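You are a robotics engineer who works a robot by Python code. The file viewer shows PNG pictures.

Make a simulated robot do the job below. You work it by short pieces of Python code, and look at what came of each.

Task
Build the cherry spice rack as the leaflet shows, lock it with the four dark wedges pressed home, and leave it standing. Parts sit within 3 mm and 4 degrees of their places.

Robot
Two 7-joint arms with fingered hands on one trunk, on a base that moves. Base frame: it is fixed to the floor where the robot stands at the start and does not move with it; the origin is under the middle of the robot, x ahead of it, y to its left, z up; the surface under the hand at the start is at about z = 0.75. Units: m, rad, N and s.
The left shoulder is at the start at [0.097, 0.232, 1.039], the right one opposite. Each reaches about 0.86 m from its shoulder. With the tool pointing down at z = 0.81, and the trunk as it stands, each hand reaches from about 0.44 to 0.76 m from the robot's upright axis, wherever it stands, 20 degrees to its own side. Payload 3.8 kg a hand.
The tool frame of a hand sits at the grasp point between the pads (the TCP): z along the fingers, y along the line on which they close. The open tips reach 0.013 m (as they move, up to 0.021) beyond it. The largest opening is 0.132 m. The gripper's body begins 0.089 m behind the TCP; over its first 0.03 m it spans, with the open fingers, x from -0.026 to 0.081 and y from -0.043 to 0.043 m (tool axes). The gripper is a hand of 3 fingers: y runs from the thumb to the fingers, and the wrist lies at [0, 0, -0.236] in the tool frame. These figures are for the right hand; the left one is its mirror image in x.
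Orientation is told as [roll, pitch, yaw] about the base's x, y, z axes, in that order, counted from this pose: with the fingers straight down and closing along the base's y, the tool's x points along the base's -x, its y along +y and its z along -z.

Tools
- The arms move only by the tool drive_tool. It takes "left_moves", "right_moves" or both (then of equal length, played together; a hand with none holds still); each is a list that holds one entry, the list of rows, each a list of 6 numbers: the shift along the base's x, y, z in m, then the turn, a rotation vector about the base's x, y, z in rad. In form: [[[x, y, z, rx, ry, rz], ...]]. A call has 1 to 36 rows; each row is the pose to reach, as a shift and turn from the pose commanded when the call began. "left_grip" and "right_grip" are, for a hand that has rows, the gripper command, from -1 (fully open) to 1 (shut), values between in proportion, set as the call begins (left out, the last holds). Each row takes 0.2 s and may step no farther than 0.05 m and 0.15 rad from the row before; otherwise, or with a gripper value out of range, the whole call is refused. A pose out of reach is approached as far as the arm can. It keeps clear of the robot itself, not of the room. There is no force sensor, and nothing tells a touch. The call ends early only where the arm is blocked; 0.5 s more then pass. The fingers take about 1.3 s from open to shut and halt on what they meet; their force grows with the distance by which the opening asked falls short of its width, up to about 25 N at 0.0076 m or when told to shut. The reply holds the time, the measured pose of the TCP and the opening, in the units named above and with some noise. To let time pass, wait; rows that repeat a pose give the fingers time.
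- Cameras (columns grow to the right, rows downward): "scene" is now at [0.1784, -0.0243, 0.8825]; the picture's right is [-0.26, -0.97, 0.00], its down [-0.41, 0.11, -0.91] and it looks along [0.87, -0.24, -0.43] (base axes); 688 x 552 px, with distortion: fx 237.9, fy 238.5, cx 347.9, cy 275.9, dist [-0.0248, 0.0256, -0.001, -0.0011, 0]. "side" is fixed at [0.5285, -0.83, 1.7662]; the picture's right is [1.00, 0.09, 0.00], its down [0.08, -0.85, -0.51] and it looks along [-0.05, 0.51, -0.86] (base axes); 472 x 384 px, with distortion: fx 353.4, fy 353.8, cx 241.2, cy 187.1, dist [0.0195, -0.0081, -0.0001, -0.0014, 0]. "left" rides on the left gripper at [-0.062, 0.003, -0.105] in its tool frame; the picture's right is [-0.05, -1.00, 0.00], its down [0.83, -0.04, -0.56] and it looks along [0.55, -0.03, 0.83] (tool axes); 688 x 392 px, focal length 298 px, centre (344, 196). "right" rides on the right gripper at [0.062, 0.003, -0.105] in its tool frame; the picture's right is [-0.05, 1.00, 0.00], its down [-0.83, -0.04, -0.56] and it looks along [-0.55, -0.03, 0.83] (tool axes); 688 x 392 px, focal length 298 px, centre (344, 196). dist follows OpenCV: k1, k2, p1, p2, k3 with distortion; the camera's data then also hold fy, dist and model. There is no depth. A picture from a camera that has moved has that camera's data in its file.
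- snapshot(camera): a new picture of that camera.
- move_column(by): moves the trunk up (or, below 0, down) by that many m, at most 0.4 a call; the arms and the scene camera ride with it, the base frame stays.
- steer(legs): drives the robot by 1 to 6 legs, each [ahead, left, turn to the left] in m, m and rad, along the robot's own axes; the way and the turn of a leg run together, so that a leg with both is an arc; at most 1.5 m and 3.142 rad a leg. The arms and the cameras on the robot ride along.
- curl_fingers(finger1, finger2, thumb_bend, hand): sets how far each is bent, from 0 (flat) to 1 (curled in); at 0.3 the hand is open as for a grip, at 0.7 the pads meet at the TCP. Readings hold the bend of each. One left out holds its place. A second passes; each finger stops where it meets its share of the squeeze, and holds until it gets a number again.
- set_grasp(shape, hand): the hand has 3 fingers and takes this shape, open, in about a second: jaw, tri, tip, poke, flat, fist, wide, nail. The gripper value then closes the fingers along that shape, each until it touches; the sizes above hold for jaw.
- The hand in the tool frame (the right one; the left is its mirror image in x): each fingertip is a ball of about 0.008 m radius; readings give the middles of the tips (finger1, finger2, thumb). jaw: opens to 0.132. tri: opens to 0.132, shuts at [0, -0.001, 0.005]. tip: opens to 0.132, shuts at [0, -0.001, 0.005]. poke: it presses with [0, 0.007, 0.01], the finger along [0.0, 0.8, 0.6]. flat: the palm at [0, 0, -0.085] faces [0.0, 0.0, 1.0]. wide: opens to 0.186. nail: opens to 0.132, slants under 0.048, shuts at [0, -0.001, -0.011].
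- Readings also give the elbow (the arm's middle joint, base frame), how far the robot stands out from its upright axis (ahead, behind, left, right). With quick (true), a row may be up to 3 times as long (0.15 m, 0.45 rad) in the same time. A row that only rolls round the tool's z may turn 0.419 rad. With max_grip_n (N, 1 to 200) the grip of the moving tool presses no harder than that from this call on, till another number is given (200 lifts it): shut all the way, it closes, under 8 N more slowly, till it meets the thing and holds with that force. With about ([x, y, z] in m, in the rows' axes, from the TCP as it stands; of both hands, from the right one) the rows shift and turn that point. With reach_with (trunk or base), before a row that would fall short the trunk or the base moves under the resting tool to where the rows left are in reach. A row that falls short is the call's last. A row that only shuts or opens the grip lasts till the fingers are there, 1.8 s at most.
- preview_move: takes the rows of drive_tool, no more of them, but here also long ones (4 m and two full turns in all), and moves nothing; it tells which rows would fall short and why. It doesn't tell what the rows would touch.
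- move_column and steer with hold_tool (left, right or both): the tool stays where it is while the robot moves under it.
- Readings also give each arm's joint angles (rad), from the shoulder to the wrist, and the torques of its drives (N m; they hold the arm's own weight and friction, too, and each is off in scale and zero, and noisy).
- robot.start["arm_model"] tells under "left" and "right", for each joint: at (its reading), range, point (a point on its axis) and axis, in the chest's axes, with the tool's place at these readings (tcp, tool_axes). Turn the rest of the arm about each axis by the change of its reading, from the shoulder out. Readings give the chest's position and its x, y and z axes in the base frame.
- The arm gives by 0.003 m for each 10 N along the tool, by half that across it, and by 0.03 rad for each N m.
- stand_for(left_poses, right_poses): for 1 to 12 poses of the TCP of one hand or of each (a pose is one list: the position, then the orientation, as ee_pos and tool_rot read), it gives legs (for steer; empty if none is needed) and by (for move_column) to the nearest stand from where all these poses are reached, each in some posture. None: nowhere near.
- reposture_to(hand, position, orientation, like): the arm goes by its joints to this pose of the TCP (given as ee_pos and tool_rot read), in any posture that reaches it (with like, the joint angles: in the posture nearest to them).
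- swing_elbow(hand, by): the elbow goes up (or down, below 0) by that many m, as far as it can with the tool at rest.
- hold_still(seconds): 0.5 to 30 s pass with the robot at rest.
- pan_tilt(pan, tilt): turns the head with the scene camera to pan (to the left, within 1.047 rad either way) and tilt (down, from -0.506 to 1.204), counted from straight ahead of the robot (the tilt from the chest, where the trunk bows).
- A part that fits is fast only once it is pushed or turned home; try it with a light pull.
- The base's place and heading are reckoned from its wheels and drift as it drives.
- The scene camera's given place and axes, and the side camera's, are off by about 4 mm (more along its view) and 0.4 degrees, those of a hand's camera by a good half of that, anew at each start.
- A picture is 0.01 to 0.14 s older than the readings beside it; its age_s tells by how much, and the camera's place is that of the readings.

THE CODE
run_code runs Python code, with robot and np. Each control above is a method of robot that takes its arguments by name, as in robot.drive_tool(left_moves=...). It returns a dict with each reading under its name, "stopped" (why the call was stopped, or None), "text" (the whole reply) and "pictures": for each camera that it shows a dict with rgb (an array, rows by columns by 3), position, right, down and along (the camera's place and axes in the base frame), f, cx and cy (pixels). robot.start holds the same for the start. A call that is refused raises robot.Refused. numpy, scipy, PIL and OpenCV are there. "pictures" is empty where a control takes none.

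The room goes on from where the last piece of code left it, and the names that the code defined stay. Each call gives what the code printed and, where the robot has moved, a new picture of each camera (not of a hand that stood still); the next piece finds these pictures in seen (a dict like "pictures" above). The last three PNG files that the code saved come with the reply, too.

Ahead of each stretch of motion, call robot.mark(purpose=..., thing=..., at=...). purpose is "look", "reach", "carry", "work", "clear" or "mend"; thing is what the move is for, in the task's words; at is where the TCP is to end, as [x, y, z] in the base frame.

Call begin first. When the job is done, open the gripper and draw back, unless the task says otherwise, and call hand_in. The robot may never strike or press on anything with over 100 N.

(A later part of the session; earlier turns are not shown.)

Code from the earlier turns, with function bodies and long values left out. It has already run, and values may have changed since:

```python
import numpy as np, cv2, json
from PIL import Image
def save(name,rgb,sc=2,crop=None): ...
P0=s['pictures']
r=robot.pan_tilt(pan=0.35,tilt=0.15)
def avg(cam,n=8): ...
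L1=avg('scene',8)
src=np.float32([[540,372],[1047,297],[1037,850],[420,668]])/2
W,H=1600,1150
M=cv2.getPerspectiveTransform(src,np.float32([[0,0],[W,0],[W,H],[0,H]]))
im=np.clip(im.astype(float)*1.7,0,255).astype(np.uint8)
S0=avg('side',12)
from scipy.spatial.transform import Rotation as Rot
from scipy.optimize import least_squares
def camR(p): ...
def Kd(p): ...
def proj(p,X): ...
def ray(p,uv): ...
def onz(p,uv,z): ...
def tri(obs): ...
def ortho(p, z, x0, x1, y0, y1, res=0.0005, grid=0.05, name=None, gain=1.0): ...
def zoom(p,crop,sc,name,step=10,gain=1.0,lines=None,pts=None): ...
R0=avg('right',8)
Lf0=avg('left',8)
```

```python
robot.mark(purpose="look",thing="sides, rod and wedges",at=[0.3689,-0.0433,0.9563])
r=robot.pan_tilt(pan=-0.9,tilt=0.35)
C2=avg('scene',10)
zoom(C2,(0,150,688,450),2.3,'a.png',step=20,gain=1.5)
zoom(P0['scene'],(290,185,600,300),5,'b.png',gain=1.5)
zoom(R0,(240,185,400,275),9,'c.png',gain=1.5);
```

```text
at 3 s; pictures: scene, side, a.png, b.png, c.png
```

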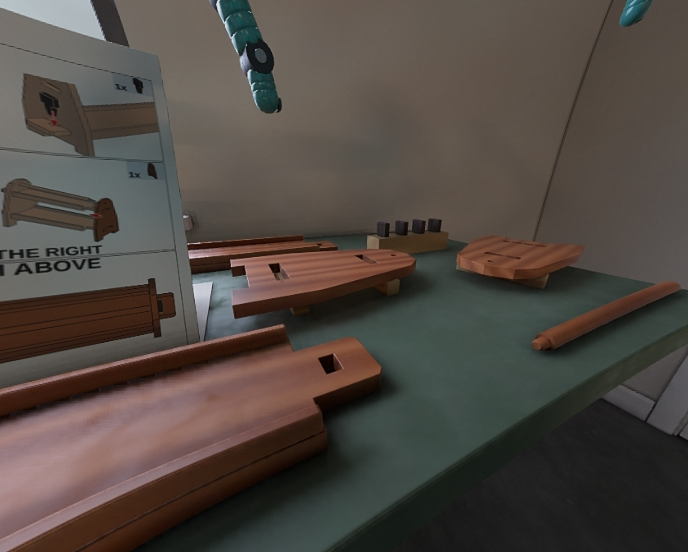

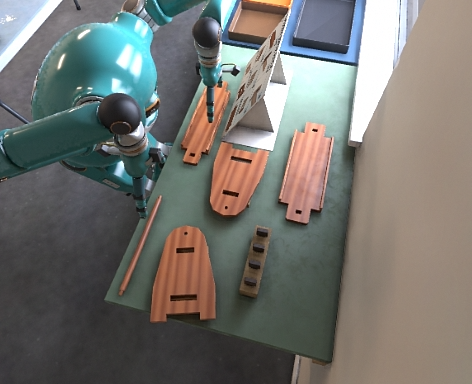

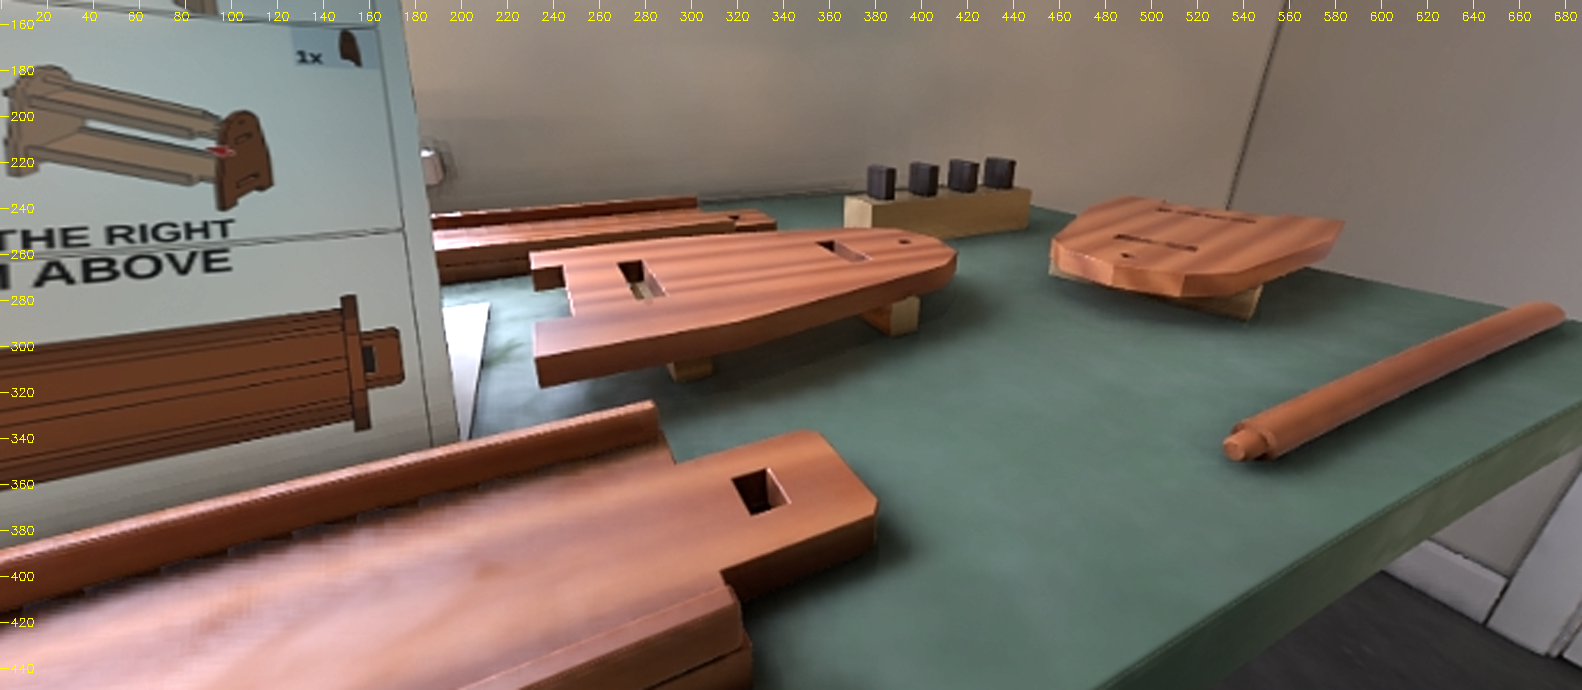

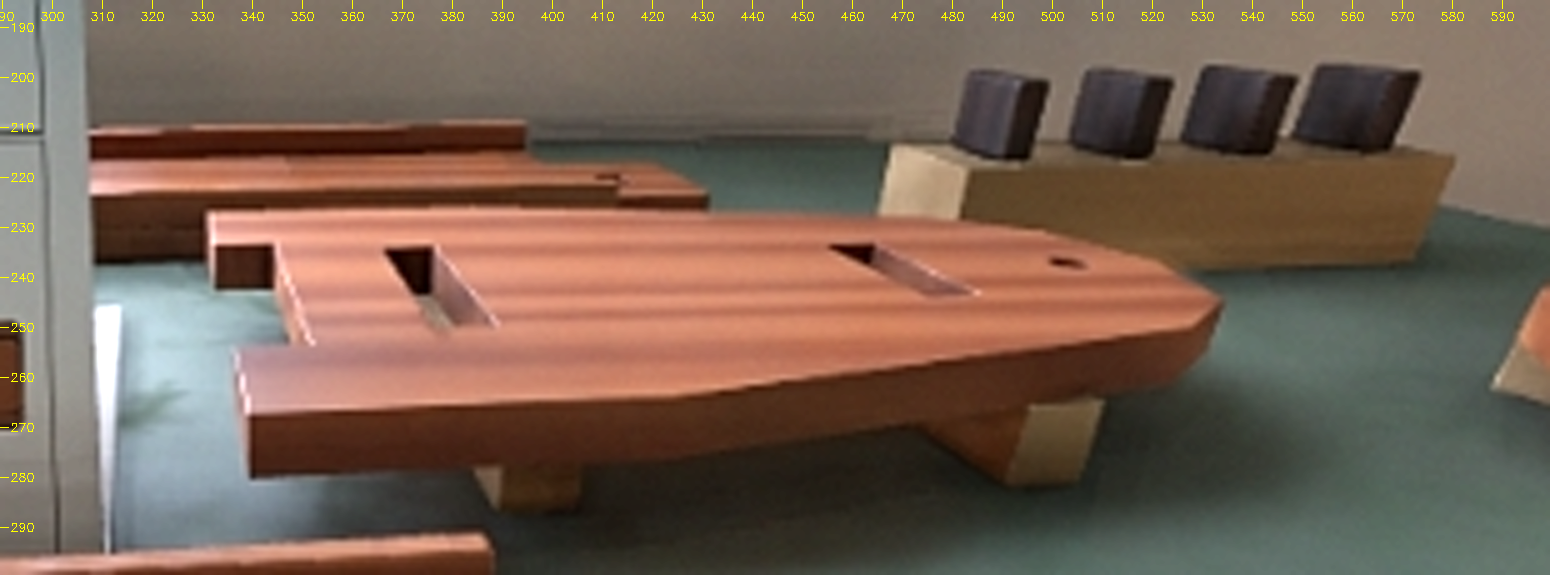

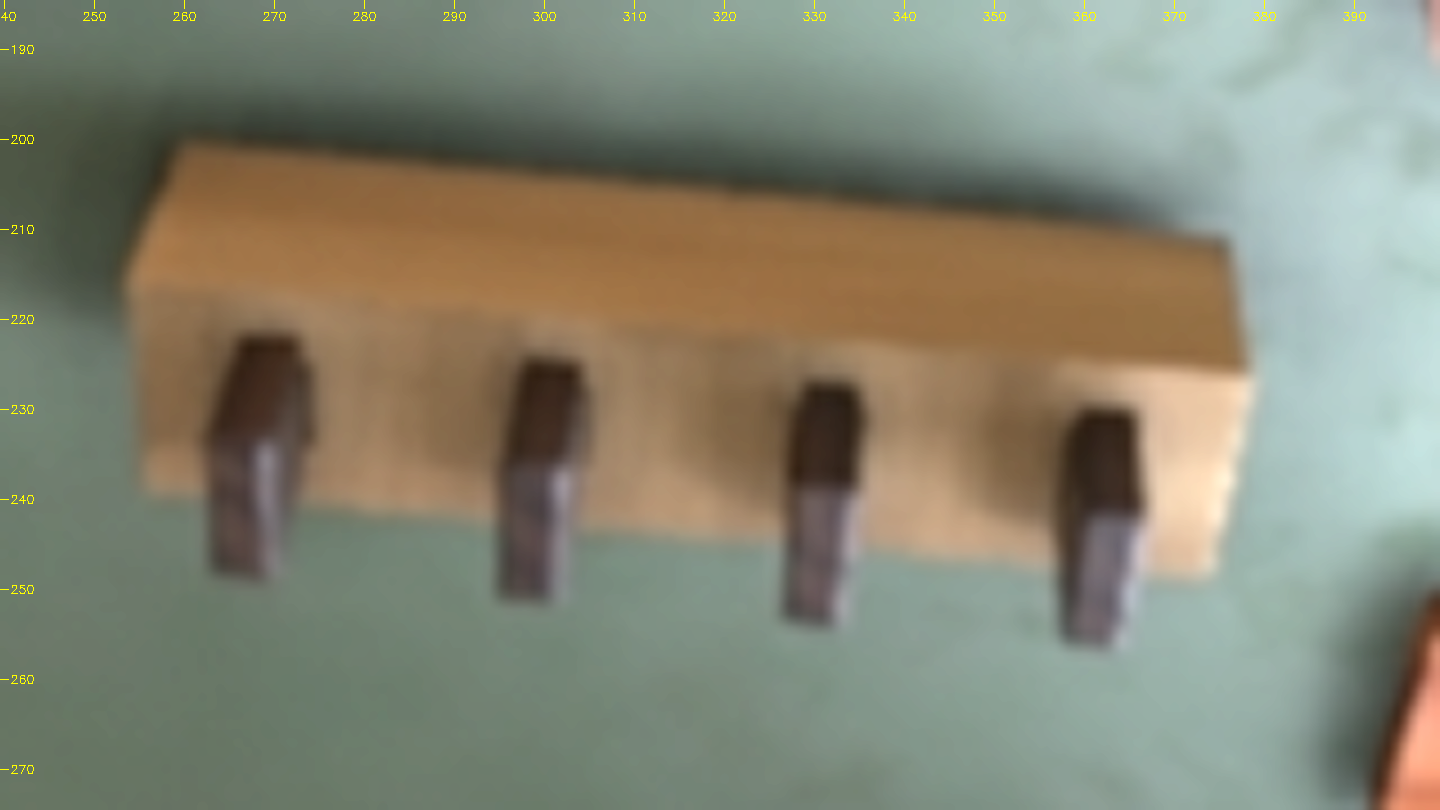

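```python
zoom(R0,(120,30,380,200),6,'a.png',gain=1.2)
zoom(R0,(380,0,688,320),4,'b.png',gain=1.0)
zoom(Lf0,(10,0,470,205),3.4,'c.png',gain=1.0,step=20);
```

```text
at 3 s; pictures: a.png, b.png, c.png
```

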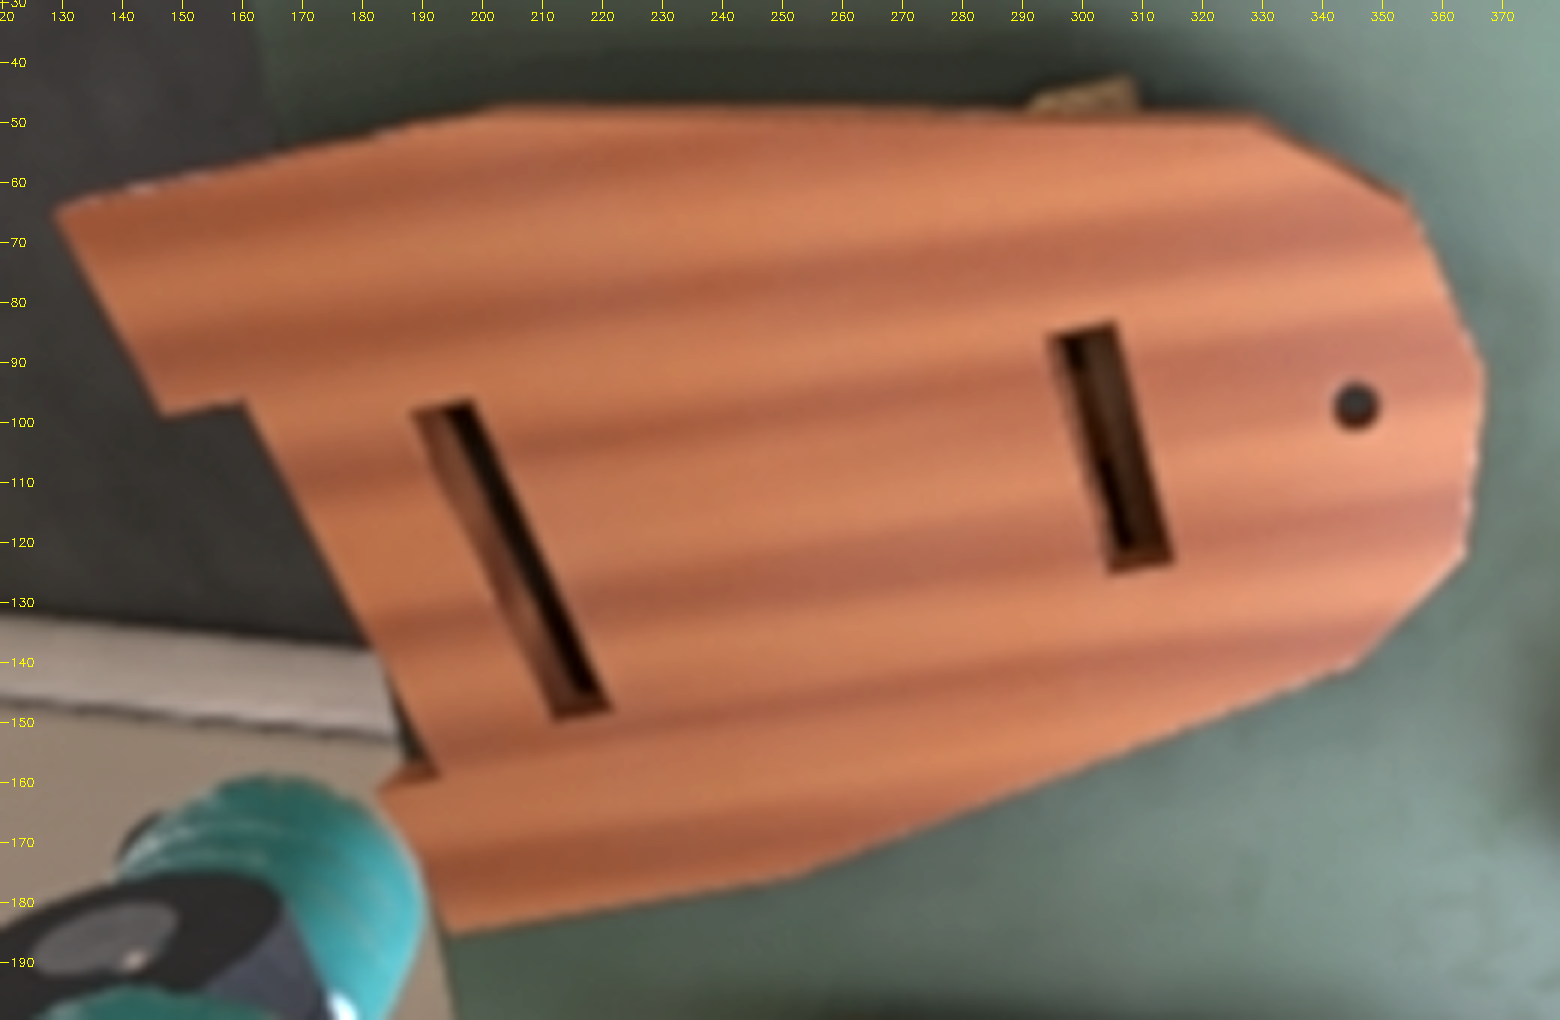

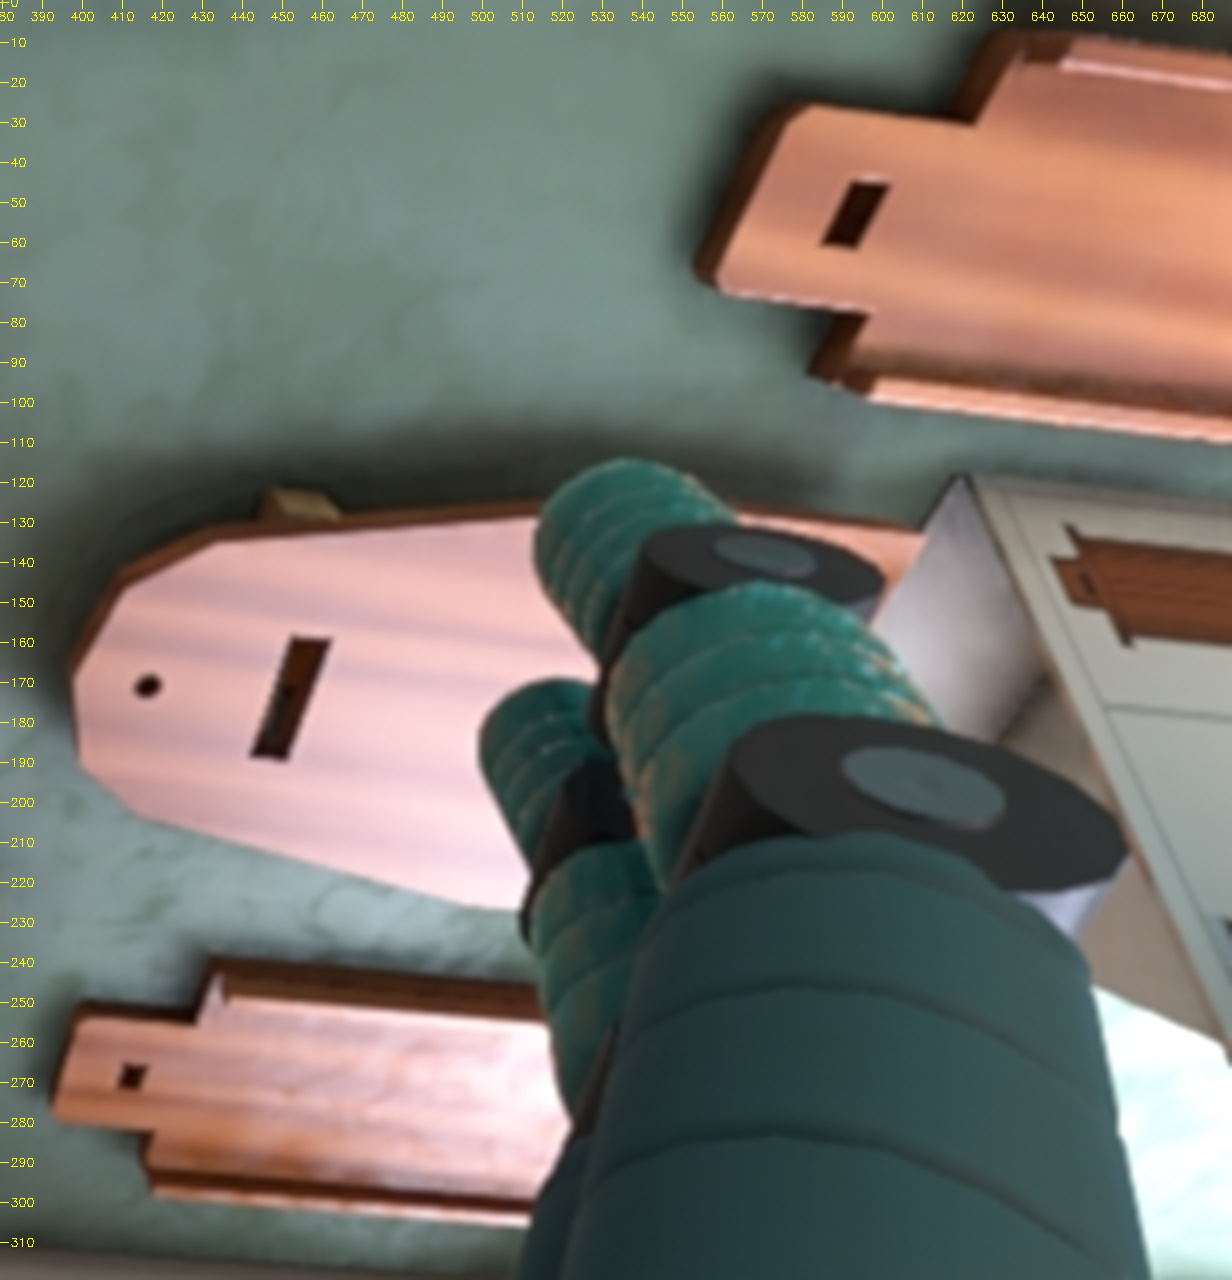

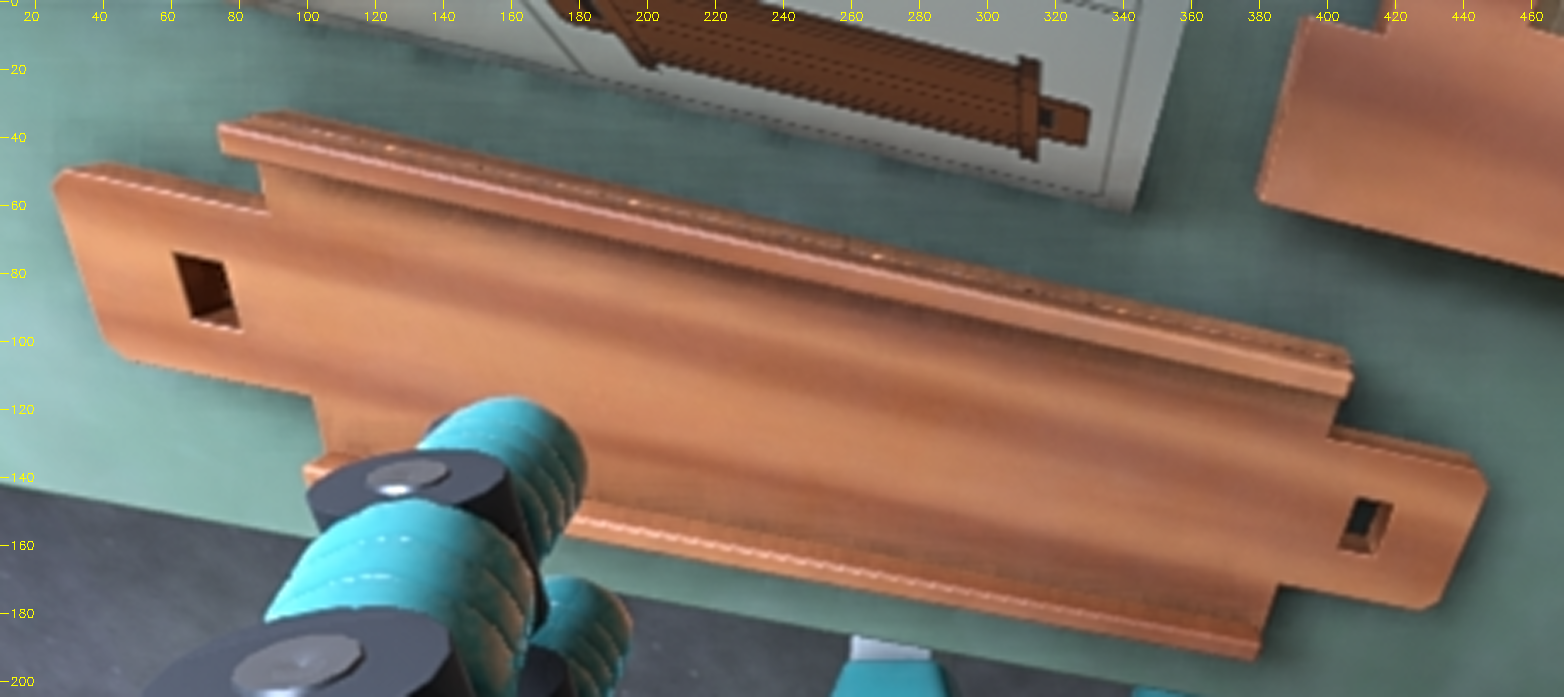

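```python
lib=r'''
import numpy as np, cv2
from scipy.spatial.transform import Rotation as Rot
from scipy.optimize import least_squares
from scipy.ndimage import map_coordinates, gaussian_filter
from matplotlib.path import Path as _P
'''
try:
    import matplotlib; print('mpl ok')
except Exception as e: print(e)
from scipy.ndimage import map_coordinates, gaussian_filter
def T(R=None,t=None):
    M=np.eye(4)
    if R is not None: M[:3,:3]=R
    if t is not None: M[:3,3]=t
    return M
def Tv(v): return T(Rot.from_rotvec(v[3:6]).as_matrix(),v[:3])
def vT(M): return np.r_[M[:3,3],Rot.from_matrix(M[:3,:3]).as_rotvec()]
def ap(M,X): return np.asarray(X,float)@M[:3,:3].T+M[:3,3]
inv=np.linalg.inv
Rx=lambda a:Rot.from_rotvec([a,0,0]).as_matrix()
Ry=lambda a:Rot.from_rotvec([0,a,0]).as_matrix()
Rz=lambda a:Rot.from_rotvec([0,0,a]).as_matrix()
# prism: (rings, axis, lo, hi) ; rings 2D in the other two axes (cyclic order)
def rect(a0,a1,b0,b1): return np.array([[a0,b0],[a1,b0],[a1,b1],[a0,b1]],float)
def circ(a,b,r,n=12): t=np.arange(n)*2*np.pi/n; return np.c_[a+r*np.cos(t),b+r*np.sin(t)]
D=dict(st=.015,sw=.085,sk=.092,sw2=.056,sk2=.237,sw3=.036,sk3=.263,sh=.273,nw=.045,nh=.018,z1=.053,z2=.192,z3=.245,
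       sl1=.0355,sl2=.0255,slh=.0065,hr=.0048,
       L=.15,tl=.055,ht=.006,Ww=.065,Nw=.05,Wt=.035,Nt=.025,ch=.004,lipw=.006,liph=.012,h0=.0145,h1=.028,hw=.0095,
       rr=.007,rtr=.0045,rtl=.012,
       ww=.015,wt=.006,wh=.03,  hl=.103,hwid=.023,hh=.038, zt=.75, bat=.02)
def m_side(d):
    o=[(d['sw'],0),(d['sw'],d['sk']),(d['sw2'],d['sk2']),(d['sw3'],d['sk3']),(0,d['sh'])]
    o=o+[(-a,b) for a,b in o[-2::-1]]+[(-d['nw'],0),(-d['nw'],d['nh']),(d['nw'],d['nh']),(d['nw'],0)]
    return [([np.array(o,float),rect(-d['sl1'],d['sl1'],d['z1']-d['slh'],d['z1']+d['slh']),rect(-d['sl2'],d['sl2'],d['z2']-d['slh'],d['z2']+d['slh']),circ(0,d['z3'],d['hr'])],0,-d['st']/2,d['st']/2,False)]
def m_shelf(d,w,t):
    L=d['L'];E=L+d['tl'];c=d['ch']
    q=[(L,w),(L,t),(E-c,t),(E,t-c)]
    o=q+[(a,-b) for a,b in q[::-1]]; o=o+[(-a,-b) for a,b in o]
    return [([np.array(o,float),rect(L+d['h0'],L+d['h1'],-d['hw'],d['hw']),rect(-L-d['h1'],-L-d['h0'],-d['hw'],d['hw'])],2,-d['ht'],d['ht'],False),
            ([rect(-L,L,w-d['lipw'],w)],2,d['ht'],d['ht']+d['liph'],False),([rect(-L,L,-w,-w+d['lipw'])],2,d['ht'],d['ht']+d['liph'],False)]
def m_W(d): return m_shelf(d,d['Ww'],d['Wt'])
def m_N(d): return m_shelf(d,d['Nw'],d['Nt'])
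def m_rod(d): return [([circ(0,0,d['rr'],24)],0,-d['L'],d['L'],True),([circ(0,0,d['rtr'],24)],0,-d['L']-d['rtl'],d['L']+d['rtl'],True)]
def m_head(d): return [([rect(-d['wt'],d['wt'],-d['ww'],d['ww'])],2,0,d['wh'],False)]
def m_holder(d): return [([rect(-d['hl'],d['hl'],-d['hwid'],d['hwid'])],2,0,d['hh'],False)]
def to3(r,ax,h):
    X=np.zeros((len(r),3)); X[:,(ax+1)%3]=r[:,0]; X[:,(ax+2)%3]=r[:,1]; X[:,ax]=h; return X
def edges(m):
    A=[];B=[];S=[]
    for rings,ax,lo,hi,sm in m:
        for r in rings:
            a=to3(r,ax,lo);b=to3(r,ax,hi)
            A+=[a,b,a];B+=[np.roll(a,-1,0),np.roll(b,-1,0),b]
            n=len(r); S+=[np.zeros(2*n),np.full(n,1 if sm else (2 if n==12 else 0))]
    return np.vstack(A),np.vstack(B),np.concatenate(S)
def inpoly(P,rings):
    c=np.zeros(len(P),bool)
    for r in rings:
        a=r[None];b=np.roll(r,-1,0)[None];x=P[:,0:1];y=P[:,1:2]
        with np.errstate(all='ignore'):
            k=((a[...,1]>y)!=(b[...,1]>y))&(x<(b[...,0]-a[...,0])*(y-a[...,1])/(b[...,1]-a[...,1])+a[...,0])
        c^=(k.sum(1)%2==1)
    return c
def hidden(m,c,X,eps=0.0006):
    # is the segment c->X (local frame) blocked by the model
    v=X-c; Ln=np.linalg.norm(v,axis=1); tm=1-eps/Ln; out=np.zeros(len(X),bool)
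    for rings,ax,lo,hi,sm in m:
        ij=[(ax+1)%3,(ax+2)%3]
        with np.errstate(all='ignore'):
            for h in (lo,hi):
                t=(h-c[ax])/v[:,ax]; P=c[ij]+v[:,ij]*t[:,None]
                out|=(t>0)&(t<tm)&inpoly(P,rings)
            for r in rings:
                e=np.roll(r,-1,0)-r; w=r-c[ij]; vv=v[:,ij]
                den=vv[:,0:1]*e[None,:,1]-vv[:,1:2]*e[None,:,0]
                t=(w[:,0]*e[:,1]-w[:,1]*e[:,0])[None]/den
                s=(w[None,:,0]*vv[:,1:2]-w[None,:,1]*vv[:,0:1])/den
                z=c[ax]+t*v[:,ax:ax+1]
                out|=((t>0)&(t<tm[:,None])&(s>=0)&(s<=1)&(z>lo)&(z<hi)).any(1)
    return out
def camT(p): return T(camR(p).T,p['position'])
CAL={k:np.zeros(6) for k in('scene','side','left','right')}
def cor(p,name,cal=None):
    M=camT(p)@Tv(CAL[name] if cal is None else cal); q=dict(p)
    q['position']=M[:3,3];q['right']=M[:3,0];q['down']=M[:3,1];q['along']=M[:3,2]; return q
def samples(p,objs,k,sp=4.0,occ=()):
    # visible edge samples of object k: (edge index, t)
    m,M=objs[k]; A,B,S=edges(m); c=ap(inv(M),p['position']); H,W=p['rgb'].shape[:2]
    ok=(S==0)
    if (S==1).any():
        i0=0
        for rings,ax,lo,hi,sm in m:
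            for r in rings:
                n=len(r)
                if sm:
                    ij=[(ax+1)%3,(ax+2)%3]; e=np.roll(r,-1,0)-r; f=(e[:,1]*(c[ij]-r)[:,0]-e[:,0]*(c[ij]-r)[:,1])>0
                    ok[i0+2*n:i0+3*n]=f!=np.roll(f,1)
                i0+=3*n
    ei=[];tt=[]
    al=camR(p)[2]; Aw=ap(M,A);Bw=ap(M,B); ua=proj(p,Aw);ub=proj(p,Bw)
    for i in np.where(ok)[0]:
        if (Aw[i]-p['position'])@al<0.02 and (Bw[i]-p['position'])@al<0.02: continue
        l=min(np.linalg.norm(ua[i]-ub[i]),900); n=max(1,int(l/sp)); ei+=[i]*n; tt+=list((np.arange(n)+.5)/n)
    ei=np.array(ei,int);tt=np.array(tt)
    if len(ei)==0: return ei,tt
    X=Aw[ei]+(Bw-Aw)[ei]*tt[:,None]; u=proj(p,X); cc=(X-p['position'])@camR(p).T
    g=(cc[:,2]>0.02)&(np.hypot(cc[:,0],cc[:,1])<1.9*cc[:,2])&(u[:,0]>3)&(u[:,0]<W-4)&(u[:,1]>3)&(u[:,1]<H-4)
    ei,tt,X=ei[g],tt[g],X[g]; g=np.ones(len(ei),bool)
    for kk,(m2,M2) in list(objs.items())+list(occ):
        Mi=inv(M2); g&=~hidden(m2,ap(Mi,p['position']),ap(Mi,X),0.004 if (kk==k and (S==1).any()) else 0.0007)
    return ei[g],tt[g]
def draw(p,objs,crop,sc,name,gain=1.2,step=20,keys=None,extra=None):
    im=zoom(p,crop,sc,None,step=step,gain=gain); x0,y0=crop[:2]
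    for k in (keys or objs):
        ei,tt=samples(p,objs,k,sp=5.0/sc)
        if len(ei)==0: continue
        A,B,_=edges(objs[k][0]); u=proj(p,ap(objs[k][1],A[ei]+(B-A)[ei]*tt[:,None])); u=(u-[x0,y0]+.5)*sc-.5
        for q in u:
            if 0<=q[0]<im.shape[1] and 0<=q[1]<im.shape[0]: cv2.circle(im,(int(q[0]*16),int(q[1]*16)),14,(0,255,255),-1,cv2.LINE_AA,4)
    if extra is not None:
        for q in (proj(p,extra)-[x0,y0]+.5)*sc-.5: cv2.drawMarker(im,(int(round(q[0])),int(round(q[1]))),(255,0,255),0,12,1)
    if name: Image.fromarray(im).save(name)
    return im
def zp(crop,sc): return lambda x,y:np.array([crop[0]+(x+.5)/sc-.5,crop[1]+(y+.5)/sc-.5])
# side lying flat: local X up, local Z along heading a
def flat_side(x,y,a,d): return T(Rz(a)@np.array([[0,0,1],[0,-1,0],[1,0,0]],float),[x,y,d['zt']+d['bat']+d['st']/2])
def flat_shelf(x,y,a,d): return T(Rz(a),[x,y,d['zt']+d['ht']])
fa=zp((120,30),6); 
pts=[(52,210),(162,418),(243,402),(440,775),(452,937),(500,105),(1250,122),(1405,205),(1487,372),(1465,556),(1355,665),(810,875),(410,410),(473,399),(614,710),(553,723),(1044,334),(1115,320),(1176,563),(1108,576),(1357,406)]
X=onz(R0,[fa(*q) for q in pts],0.785)
o=(X[0]+X[4])/2; e=X[8]-o; a=np.arctan2(e[1],e[0]); print(o,a)
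print(np.round(ap(inv(flat_side(o[0],o[1],a,D)),X)*1000,1))
fb=zp((380,0),4); fc=zp((10,0),3.4); fs=zp((290,185),5); f2=zp((0,150),2.3); fS=zp((100,100),6)
print(tri([(R0,fb(148,686)),(S0,fS(757,645)),(P0['scene'],fs(1067,262)),(C2,f2(905,241))]))
print(tri([(R0,fa(1357,406)),(S0,fS(514,799)),(C2,f2(1128,256))]))
print(tri([(R0,fb(975,125)),(Lf0,fc(1278,584)),(C2,f2(720,572))]))
print(tri([(R0,fb(870,313)),(Lf0,fc(1327,437)),(C2,f2(676,463))]))
```

```text
No module named 'matplotlib'
[ 0.3551 -0.6703  0.785 ] 1.7143488860946838
[[  7.5 -86.5   0.7]
 [  7.5 -45.1  -0.6]
 [  7.5 -44.8  18. ]
 [  7.5  44.   17.7]
 [  7.5  86.5  -0.7]
 [  7.5 -86.7  96.6]
 [  7.5 -55.6 237.9]
 [  7.5 -35.1 264.7]
 [  7.5   0.  275.7]
 [  7.5  38.2 265. ]
 [  7.5  58.7 236.2]
 [  7.5  86.9  94.1]
 [  7.5 -36.4  51.7]
 [  7.5 -35.9  65.8]
 [  7.5  36.3  65.2]
 [  7.5  36.6  49.9]
 [  7.5 -25.3 187.4]
 [  7.5 -25.1 202.5]
 [  7.5  27.4 202. ]
 [  7.5  27.3 186.5]
 [  7.5   1.6 247.8]]
(array([ 0.434 , -0.3245,  0.7893]), [array([2. , 2.1]), array([0.2, 0.2]), array([2.6, 0.5]), array([0.2, 1. ])])
(array([ 0.3236, -0.4221,  0.7897]), [array([2.3, 2.9]), array([0.1, 0.4]), array([3.2, 0.7])])
(array([ 0.2689, -0.0961,  0.7689]), [array([-0.9,  2.8]), array([1.1, 1.9]), array([-1. ,  4.1])])
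(array([ 0.3202, -0.1044,  0.7684]), [array([-0.4,  1.7]), array([1.1, 1.6]), array([-1.1,  2.3])])
at 3 s; pictures: none, as the robot has not moved
```

```python
D.update(sw=.086,sk=.095,sw2=.057,sk2=.237,sw3=.0365,sk3=.264,sh=.275,nw=.0445,z1=.058,z2=.194,z3=.247,sl1=.036,sl2=.026,slh=.007,zt=.753)
V0={'R0':(R0,'right'),'Lf0':(Lf0,'left'),'S0':(S0,'side'),'C0':(P0['scene'],'scene'),'C1':(L1,'scene'),'C2':(C2,'scene')}
Q=dict(D); Q.update(S2x=.355,S2y=-.670,S2a=1.714,S1x=.47,S1y=-.08,S1a=-1.715,Nx=.317,Ny=.047,Na=1.425,Wx=.69,Wy=-.15,Wa=1.41,Rx=.192,Ry=-.455,Ra=1.43,Hx=.535,Hy=-.48,Ha=1.425,Hp=.05)
for c in CAL:
    for i in range(6): Q['%s%d'%(c,i)]=0.
def world0(q):
    o={'S1':(m_side(q),flat_side(q['S1x'],q['S1y'],q['S1a'],q)),'S2':(m_side(q),flat_side(q['S2x'],q['S2y'],q['S2a'],q)),
       'N':(m_N(q),flat_shelf(q['Nx'],q['Ny'],q['Na'],q)),'W':(m_W(q),flat_shelf(q['Wx'],q['Wy'],q['Wa'],q)),
       'rod':(m_rod(q),T(Rz(q['Ra']),[q['Rx'],q['Ry'],q['zt']+q['rr']]))}
    H=T(Rz(q['Ha']),[q['Hx'],q['Hy'],q['zt']]); o['H']=(m_holder(q),H)
    for i in range(4): o['w%d'%i]=(m_head(q),H@T(None,[(1.5-i)*q['Hp'],0,q['hh']]))
    return o
def qcal(q,c): return np.array([q['%s%d'%(c,i)] for i in range(6)])
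fl=zp((0,0),2); fH=zp((240,185),9)
# (view, object, local point fn, pixel)
t=lambda y,z:(lambda q:[q['st']/2,y(q),z(q)])
def sp(ky,sy,kz,dz=0,s=1): return lambda q:[s*q['st']/2,sy*q[ky] if ky else 0,(q[kz] if kz else 0)+dz*q['slh']]
def hp(sx,kx,sy,ky,s=1): return lambda q:[sx*(q['L']+(q[kx] if kx else 0)),sy*q[ky],s*q['ht']]
PT=[]
for f_,px in zip([sp('sw',-1,None),sp('nw',-1,None),sp('nw',-1,'nh'),sp('nw',1,'nh'),sp('sw',1,None),sp('sw',-1,'sk'),sp('sw2',-1,'sk2'),sp('sw3',-1,'sk3'),sp(None,0,'sh'),sp('sw3',1,'sk3'),sp('sw2',1,'sk2'),sp('sw',1,'sk'),sp('sl1',-1,'z1',-1),sp('sl1',-1,'z1',1),sp('sl1',1,'z1',1),sp('sl1',1,'z1',-1),sp('sl2',-1,'z2',-1),sp('sl2',-1,'z2',1),sp('sl2',1,'z2',1),sp('sl2',1,'z2',-1),sp(None,0,'z3')],pts): PT.append(('R0','S2',f_,fa(*px)))
PT+=[('R0','S1',sp(None,0,'z3'),fb(148,686)),('R0','S1',sp('sl2',1,'z2',1),fb(292,636)),('R0','S1',sp('sl2',1,'z2',-1),fb(333,639)),('R0','S1',sp('sl2',-1,'z2',-1),fb(287,761)),('R0','S1',sp('sl2',-1,'z2',1),fb(249,758)),('R0','S1',sp('sw2',1,'sk2'),fb(215,543)),
 ('S0','S1',sp(None,0,'z3'),fS(757,645)),('S0','S2',sp(None,0,'z3'),fS(514,799)),('S0','S2',sp('sw',-1,None),fS(301,1332)),('S0','S2',sp('sw',1,None),fS(695,1312)),('S0','S1',sp('sw',1,None),fS(729,251)),('S0','S1',sp('sw',-1,None),fS(1015,306)),
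 ('C0','S1',sp(None,0,'z3'),fs(1067,262)),('C0','S1',sp('sw',1,None),fs(247,414)),('C0','S1',sp('sw',1,None,s=-1),fs(251,478)),('C0','S1',sp('nw',1,None),fs(235,350)),('C0','S1',sp('sw',-1,None),fs(206,212)),('C0','S1',sp('sl1',-1,'z1',-1),fs(383,248)),('C0','S1',sp('sl1',1,'z1',1),fs(499,326)),('C0','S1',sp('sl2',-1,'z2',-1),fs(827,245)),('C0','S1',sp('sl2',1,'z2',1),fs(981,294)),
 ('C2','S1',sp(None,0,'z3'),f2(905,241)),('C2','S2',sp(None,0,'z3'),f2(1128,256)),('C2','S1',sp('sw',1,None),f2(535,358)),('C2','S2',sp('sw',-1,None),f2(1344,221)),
 ('Lf0','S1',sp('sw',1,None),fc(1257,199)),('Lf0','S1',sp('nw',1,None),fc(1300,15)),
 ('R0','N',hp(-1,None,1,'Nt'),fb(975,125)),('R0','N',hp(-1,None,-1,'Nt'),fb(870,313)),('R0','N',hp(-1,'h1',1,'hw'),fb(852,181)),('R0','N',hp(-1,'h0',1,'hw'),fb(891,184)),('R0','N',hp(-1,'h0',-1,'hw'),fb(857,249)),('R0','N',hp(-1,'h1',-1,'hw'),fb(820,246)),
 ('Lf0','N',hp(1,'h1',-1,'hw'),fc(173,252)),('Lf0','N',hp(1,'h0',-1,'hw'),fc(224,261)),('Lf0','N',hp(1,'h0',1,'hw'),fc(241,330)),('Lf0','N',hp(1,'h1',1,'hw'),fc(190,320)),
 ('Lf0','N',hp(-1,'h0',-1,'hw'),fc(1354,497)),('Lf0','N',hp(-1,'h1',-1,'hw'),fc(1393,504)),('Lf0','N',hp(-1,'h1',1,'hw'),fc(1376,555)),('Lf0','N',hp(-1,'h0',1,'hw'),fc(1338,549)),
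 ('Lf0','N',hp(1,None,-1,'Nt'),fc(270,212)),('Lf0','N',hp(1,None,1,'Nt'),fc(311,395)),('Lf0','N',hp(-1,None,-1,'Nt'),fc(1327,437)),('Lf0','N',hp(-1,None,1,'Nt'),fc(1278,584)),
 ('C2','N',hp(-1,None,1,'Nt'),f2(720,572)),('C2','N',hp(-1,None,-1,'Nt'),f2(676,463)),('C2','N',hp(-1,'h0',-1,'hw'),f2(731,479)),('C2','N',hp(-1,'h1',-1,'hw'),f2(769,467)),('C2','N',hp(-1,'h1',1,'hw'),f2(791,502)),('C2','N',hp(-1,'h0',1,'hw'),f2(751,516)),
 ('C1','N',hp(1,'h1',1,'hw'),fl(450,765)),('C1','N',hp(1,'h0',-1,'hw'),fl(499,750)),('C1','N',hp(1,None,-1,'Nt'),fl(543,743)),
 ('S0','N',lambda q:[-q['L']-(q['h0']+q['h1'])/2,0,q['ht']],fS(553,327)),('S0','W',lambda q:[-q['L']-(q['h0']+q['h1'])/2,0,q['ht']],fS(1191,670)),('S0','W',lambda q:[q['L']+(q['h0']+q['h1'])/2,0,q['ht']],fS(1290,181)),
 ('R0','W',lambda q:[-q['L']-(q['h0']+q['h1'])/2,0,q['ht']],fb(132,1077)),('R0','W',hp(-1,None,1,'Wt'),fb(197,1025)),('R0','W',hp(-1,None,-1,'Wt'),fb(153,1133)),('C0','W',lambda q:[-q['L']-(q['h0']+q['h1'])/2,0,q['ht']],fs(612,177)),
 ('S0','rod',lambda q:[q['L']+q['rtl'],0,0],fS(364,574)),('S0','rod',lambda q:[-q['L']-q['rtl'],0,0],fS(122,1170)),('C2','rod',lambda q:[q['L']+q['rtl'],0,0],f2(1234,449)),
 ('R0','H',lambda q:[-q['hl'],q['hwid'],0],fH(180,145)),('R0','H',lambda q:[-q['hl'],q['hwid'],q['hh']],fH(125,280)),('R0','H',lambda q:[-q['hl'],-q['hwid'],q['hh']],fH(143,493)),('R0','H',lambda q:[q['hl'],q['hwid'],0],fH(1228,240)),('R0','H',lambda q:[q['hl'],q['hwid'],q['hh']],fH(1253,372)),('R0','H',lambda q:[q['hl'],-q['hwid'],q['hh']],fH(1214,578)),
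 ('C0','H',lambda q:[q['hl'],q['hwid'],q['hh']],fs(970,165)),('C0','H',lambda q:[q['hl'],-q['hwid'],q['hh']],fs(891,145)),('C0','H',lambda q:[-q['hl'],q['hwid'],q['hh']],fs(1455,154)),('C0','H',lambda q:[-q['hl'],q['hwid'],0],fs(1415,262)),
]
def prior(q):
    r=[]
    for c in CAL:
        s=(0.004,0.007) if c in('scene','side') else (0.0022,0.004); v=qcal(q,c); r+=list(v[:3]/s[0])+list(v[3:]/s[1])
    return np.array(r)
def solve(Q,free,fun,**kw):
    x0=np.array([Q[k] for k in free])
    def f(x):
        q=dict(Q); q.update(zip(free,x)); return np.r_[fun(q),(x-x0)/0.05]
    s=least_squares(f,x0,x_scale=0.001,diff_step=None,**kw); Q.update(zip(free,s.x)); return s
def res_pts(q):
    o=world0(q); cams={k:cor(p,c,qcal(q,c)) for k,(p,c) in V0.items()}
    return np.r_[np.concatenate([(proj(cams[v],ap(o[k][1],f_(q)))[0]-px)/0.5 for v,k,f_,px in PT]),prior(q)]
s=solve(Q,list(Q),res_pts,max_nfev=30)
r=res_pts(Q)[:2*len(PT)].reshape(-1,2)*.5
print('rms',r.std(),[(PT[i][:2],i,r[i].round(1)) for i in np.where(np.abs(r).max(1)>1)[0]])
print({k:round(v,4) for k,v in Q.items()})
```

```text
rms 0.3485252297005399 [(('R0', 'S2'), np.int64(8), array([0.2, 1.3])), (('C1', 'N'), np.int64(72), array([ 0. , -1.3]))]
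{'st': np.float64(0.0138), 'sw': np.float64(0.0851), 'sk': np.float64(0.0945), 'sw2': np.float64(0.0565), 'sk2': np.float64(0.235), 'sw3': np.float64(0.0362), 'sk3': np.float64(0.262), 'sh': np.float64(0.2729), 'nw': np.float64(0.0447), 'nh': np.float64(0.0178), 'z1': np.float64(0.0578), 'z2': np.float64(0.1924), 'z3': np.float64(0.2451), 'sl1': np.float64(0.0359), 'sl2': np.float64(0.0259), 'slh': np.float64(0.0074), 'hr': np.float64(0.0048), 'L': np.float64(0.1494), 'tl': np.float64(0.055), 'ht': np.float64(0.0072), 'Ww': np.float64(0.065), 'Nw': np.float64(0.05), 'Wt': np.float64(0.0381), 'Nt': np.float64(0.026), 'ch': np.float64(0.004), 'lipw': np.float64(0.006), 'liph': np.float64(0.012), 'h0': np.float64(0.0151), 'h1': np.float64(0.0283), 'hw': np.float64(0.0094), 'rr': np.float64(0.0077), 'rtr': np.float64(0.0045), 'rtl': np.float64(0.0139), 'ww': np.float64(0.015), 'wt': np.float64(0.006), 'wh': np.float64(0.03), 'hl': np.float64(0.1), 'hwid': np.float64(0.025), 'hh': np.float64(0.0412), 'zt': np.float64(0.7514), 'bat': np.float64(0.0222), 'S2x': np.float64(0.3575), 'S2y': np.float64(-0.6685), 'S2a': np.float64(1.712), 'S1x': np.float64(0.4716), 'S1y': np.float64(-0.0862), 'S1a': np.float64(-1.7265), 'Nx': np.float64(0.3184), 'Ny': np.float64(0.0471), 'Na': np.float64(1.4078), 'Wx': np.float64(0.6895), 'Wy': np.float64(-0.1433), 'Wa': np.float64(1.4032), 'Rx': np.float64(0.1895), 'Ry': np.float64(-0.4512), 'Ra': np.float64(1.4311), 'Hx': np.float64(0.5385), 'Hy': np.float64(-0.484), 'Ha': np.float64(1.4169), 'Hp': np.float64(0.05), 'scene0': np.float64(-0.001), 'scene1': np.float64(0.0027), 'scene2': np.float64(-0.0046), 'scene3': np.float64(-0.0008), 'scene4': np.float64(0.0084), 'scene5': np.float64(0.0014), 'side0': np.float64(-0.0008), 'side1': np.float64(0.0011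), 'side2': np.float64(0.0007), 'side3': np.float64(-0.0036), 'side4': np.float64(0.0003), 'side5': np.float64(0.0032), 'left0': np.float64(0.0015), 'left1': np.float64(0.002), 'left2': np.float64(-0.0004), 'left3': np.float64(0.0024), 'left4': np.float64(-0.0013), 'left5': np.float64(0.0009), 'right0': np.float64(-0.0014), 'right1': np.float64(0.0015), 'right2': np.float64(0.0031), 'right3': np.float64(-0.0006), 'right4': np.float64(0.003), 'right5': np.float64(-0.0036)}
at 3 s; pictures: none, as the robot has not moved
```

```python
def teal(p):
    im=p['rgb'].astype(float); R_,G,B=im[...,0],im[...,1],im[...,2]
    m=((G>1.45*R_+6)&(B>1.45*R_+6)).astype(np.uint8)
    m=cv2.morphologyEx(m,cv2.MORPH_OPEN,np.ones((3,3),np.uint8))
    m=cv2.morphologyEx(m,cv2.MORPH_CLOSE,cv2.getStructuringElement(cv2.MORPH_ELLIPSE,(25,25)))
    return cv2.dilate(m,np.ones((7,7),np.uint8))>0
def match(p,objs,k,rng=2.0,sp=3.0,thr=5.0,occ=(),mask=None,sel=None):
    ei,tt=samples(p,objs,k,sp,occ)
    if len(ei)==0: return None
    m,M=objs[k]; A,B,_=edges(m); Xl=A[ei]+(B-A)[ei]*tt[:,None]
    if sel is not None:
        g=sel(Xl); ei,tt,Xl=ei[g],tt[g],Xl[g]
        if len(ei)==0: return None
    X=ap(M,Xl); d=(B-A)[ei]@M[:3,:3].T; d/=np.linalg.norm(d,axis=1,keepdims=True)
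    u=proj(p,X); tg=proj(p,X+d*1e-4)-u; tg/=np.linalg.norm(tg,axis=1,keepdims=True)+1e-12; n=np.c_[-tg[:,1],tg[:,0]]
    if '_sm' not in p: p['_sm']=gaussian_filter(np.sqrt(p['rgb'].astype(np.float32)*255),(0.5,0.5,0))*0+gaussian_filter(p['rgb'].astype(np.float32),(0.5,0.5,0))
    ss=np.arange(-rng-.75,rng+.76,.25); prof=0
    for a in(-1,0,1):
        P=u[:,None]+n[:,None]*ss[None,:,None]+a*tg[:,None]
        prof=prof+np.stack([map_coordinates(p['_sm'][...,c],[P[...,1],P[...,0]],order=1,mode='nearest') for c in range(3)],-1)/3
    g=np.linalg.norm(prof[:,4:]-prof[:,:-4],axis=2); s2=ss[2:-2]
    loc=(g[:,1:-1]>=g[:,:-2])&(g[:,1:-1]>=g[:,2:]); sc=g[:,1:-1]*loc*np.exp(-.5*(s2[1:-1]/(rng*.7))**2)
    j=sc.argmax(1)+1; I=np.arange(len(j)); gm=g[I,j]; den=g[I,j-1]-2*gm+g[I,j+1]
    off=s2[j]+.25*np.clip(.5*(g[I,j-1]-g[I,j+1])/np.where(np.abs(den)<1e-6,-1,den),-.5,.5)
    ok=(sc.max(1)>0)&(gm>thr)
    if '_teal' not in p: p['_teal']=teal(p)
    mk=p['_teal'] if mask is None else (p['_teal']|mask)
    ok&=~mk[u[:,1].round().astype(int),u[:,0].round().astype(int)]
    if ok.sum()==0: return None
    return dict(k=k,ei=ei[ok],tt=tt[ok],u=(u+n*off[:,None])[ok],n=n[ok],w=np.clip(gm[ok]/25,0.2,1))
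def eres(p,objs,mt,E=None):
    m,M=objs[mt['k']]; A,B,_=edges(m) if E is None else E; X=ap(M,A[mt['ei']]+(B-A)[mt['ei']]*mt['tt'][:,None])
    return ((proj(p,X)-mt['u'])*mt['n']).sum(1)
def rob(r,c=0.5): return np.sign(r)*c*np.sqrt(np.log1p((r/c)**2))
Q.update(Wt=.035,Nt=.025,h0=.014,ht=.007,st=.014)
use={'R0':['S1','S2','N','W','H','w0','w1','w2','w3'],'Lf0':['S1','N'],'S0':['S1','S2','N','W','rod','H'],'C0':['S1','N','H','w0','w1','w2','w3'],'C1':['N'],'C2':['S1','S2','N','rod','H','w0','w1','w2','w3']}
for rng in(3,2,1.5,1.2):
    o=world0(Q); MT=[]
    for v,(p,c) in V0.items():
        pc=cor(p,c,qcal(Q,c))
        for k in use[v]:
            mt=match(pc,o,k,rng)
            if mt: MT.append((v,mt))
    def f(q):
        o=world0(q); E={k:edges(o[k][0]) for k in o}; cams={k:cor(p,c,qcal(q,c)) for k,(p,c) in V0.items()}
        return np.r_[np.concatenate([rob(eres(cams[v],o,mt,E[mt['k']]),rng/4)*mt['w']/0.6 for v,mt in MT]),prior(q)]
    s=solve(Q,list(Q),f,max_nfev=6); print(rng,s.cost,len(s.fun))
print({k:round(float(v)*1000,1) for k,v in Q.items()})
o=world0(Q)
draw(cor(C2,'scene',qcal(Q,'scene')),o,(200,200,688,480),3.3,'a.png',gain=1.5)
draw(cor(R0,'right',qcal(Q,'right')),o,(120,0,688,320),2.8,'b.png')
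draw(cor(Lf0,'left',qcal(Q,'left')),o,(10,0,470,205),3.4,'c.png');
```

```text
3 2590.6397453202576 8509
2 1063.1447371401525 8772
1.5 719.462002407963 8729
1.2 544.0645260566902 8548
{'st': 14.7, 'sw': 85.1, 'sk': 89.7, 'sw2': 56.0, 'sk2': 234.9, 'sw3': 36.2, 'sk3': 261.6, 'sh': 271.8, 'nw': 45.0, 'nh': 17.8, 'z1': 57.4, 'z2': 192.2, 'z3': 244.6, 'sl1': 36.3, 'sl2': 26.0, 'slh': 7.5, 'hr': 4.7, 'L': 149.7, 'tl': 54.9, 'ht': 7.5, 'Ww': 69.6, 'Nw': 49.5, 'Wt': 35.7, 'Nt': 25.8, 'ch': 5.0, 'lipw': 6.5, 'liph': 13.7, 'h0': 15.3, 'h1': 28.1, 'hw': 9.4, 'rr': 8.0, 'rtr': 3.3, 'rtl': 13.5, 'ww': 15.8, 'wt': 5.6, 'wh': 29.8, 'hl': 99.8, 'hwid': 25.0, 'hh': 41.8, 'zt': 750.8, 'bat': 22.3, 'S2x': 355.3, 'S2y': -667.3, 'S2a': 1705.5, 'S1x': 472.2, 'S1y': -86.4, 'S1a': -1735.0, 'Nx': 318.4, 'Ny': 48.3, 'Na': 1410.0, 'Wx': 690.0, 'Wy': -143.6, 'Wa': 1399.2, 'Rx': 187.7, 'Ry': -449.6, 'Ra': 1424.9, 'Hx': 537.5, 'Hy': -484.1, 'Ha': 1408.6, 'Hp': 49.8, 'scene0': -1.3, 'scene1': 2.9, 'scene2': -5.5, 'scene3': -0.3, 'scene4': 9.1, 'scene5': 2.5, 'side0': -3.5, 'side1': 2.3, 'side2': -0.1, 'side3': -1.9, 'side4': 2.6, 'side5': 5.6, 'left0': -0.8, 'left1': 0.6, 'left2': -1.6, 'left3': -2.0, 'left4': 1.8, 'left5': -0.5, 'right0': -0.4, 'right1': 0.7, 'right2': 2.7, 'right3': -0.6, 'right4': 1.8, 'right5': -0.0}
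at 3 s; pictures: a.png, b.png, c.png
```

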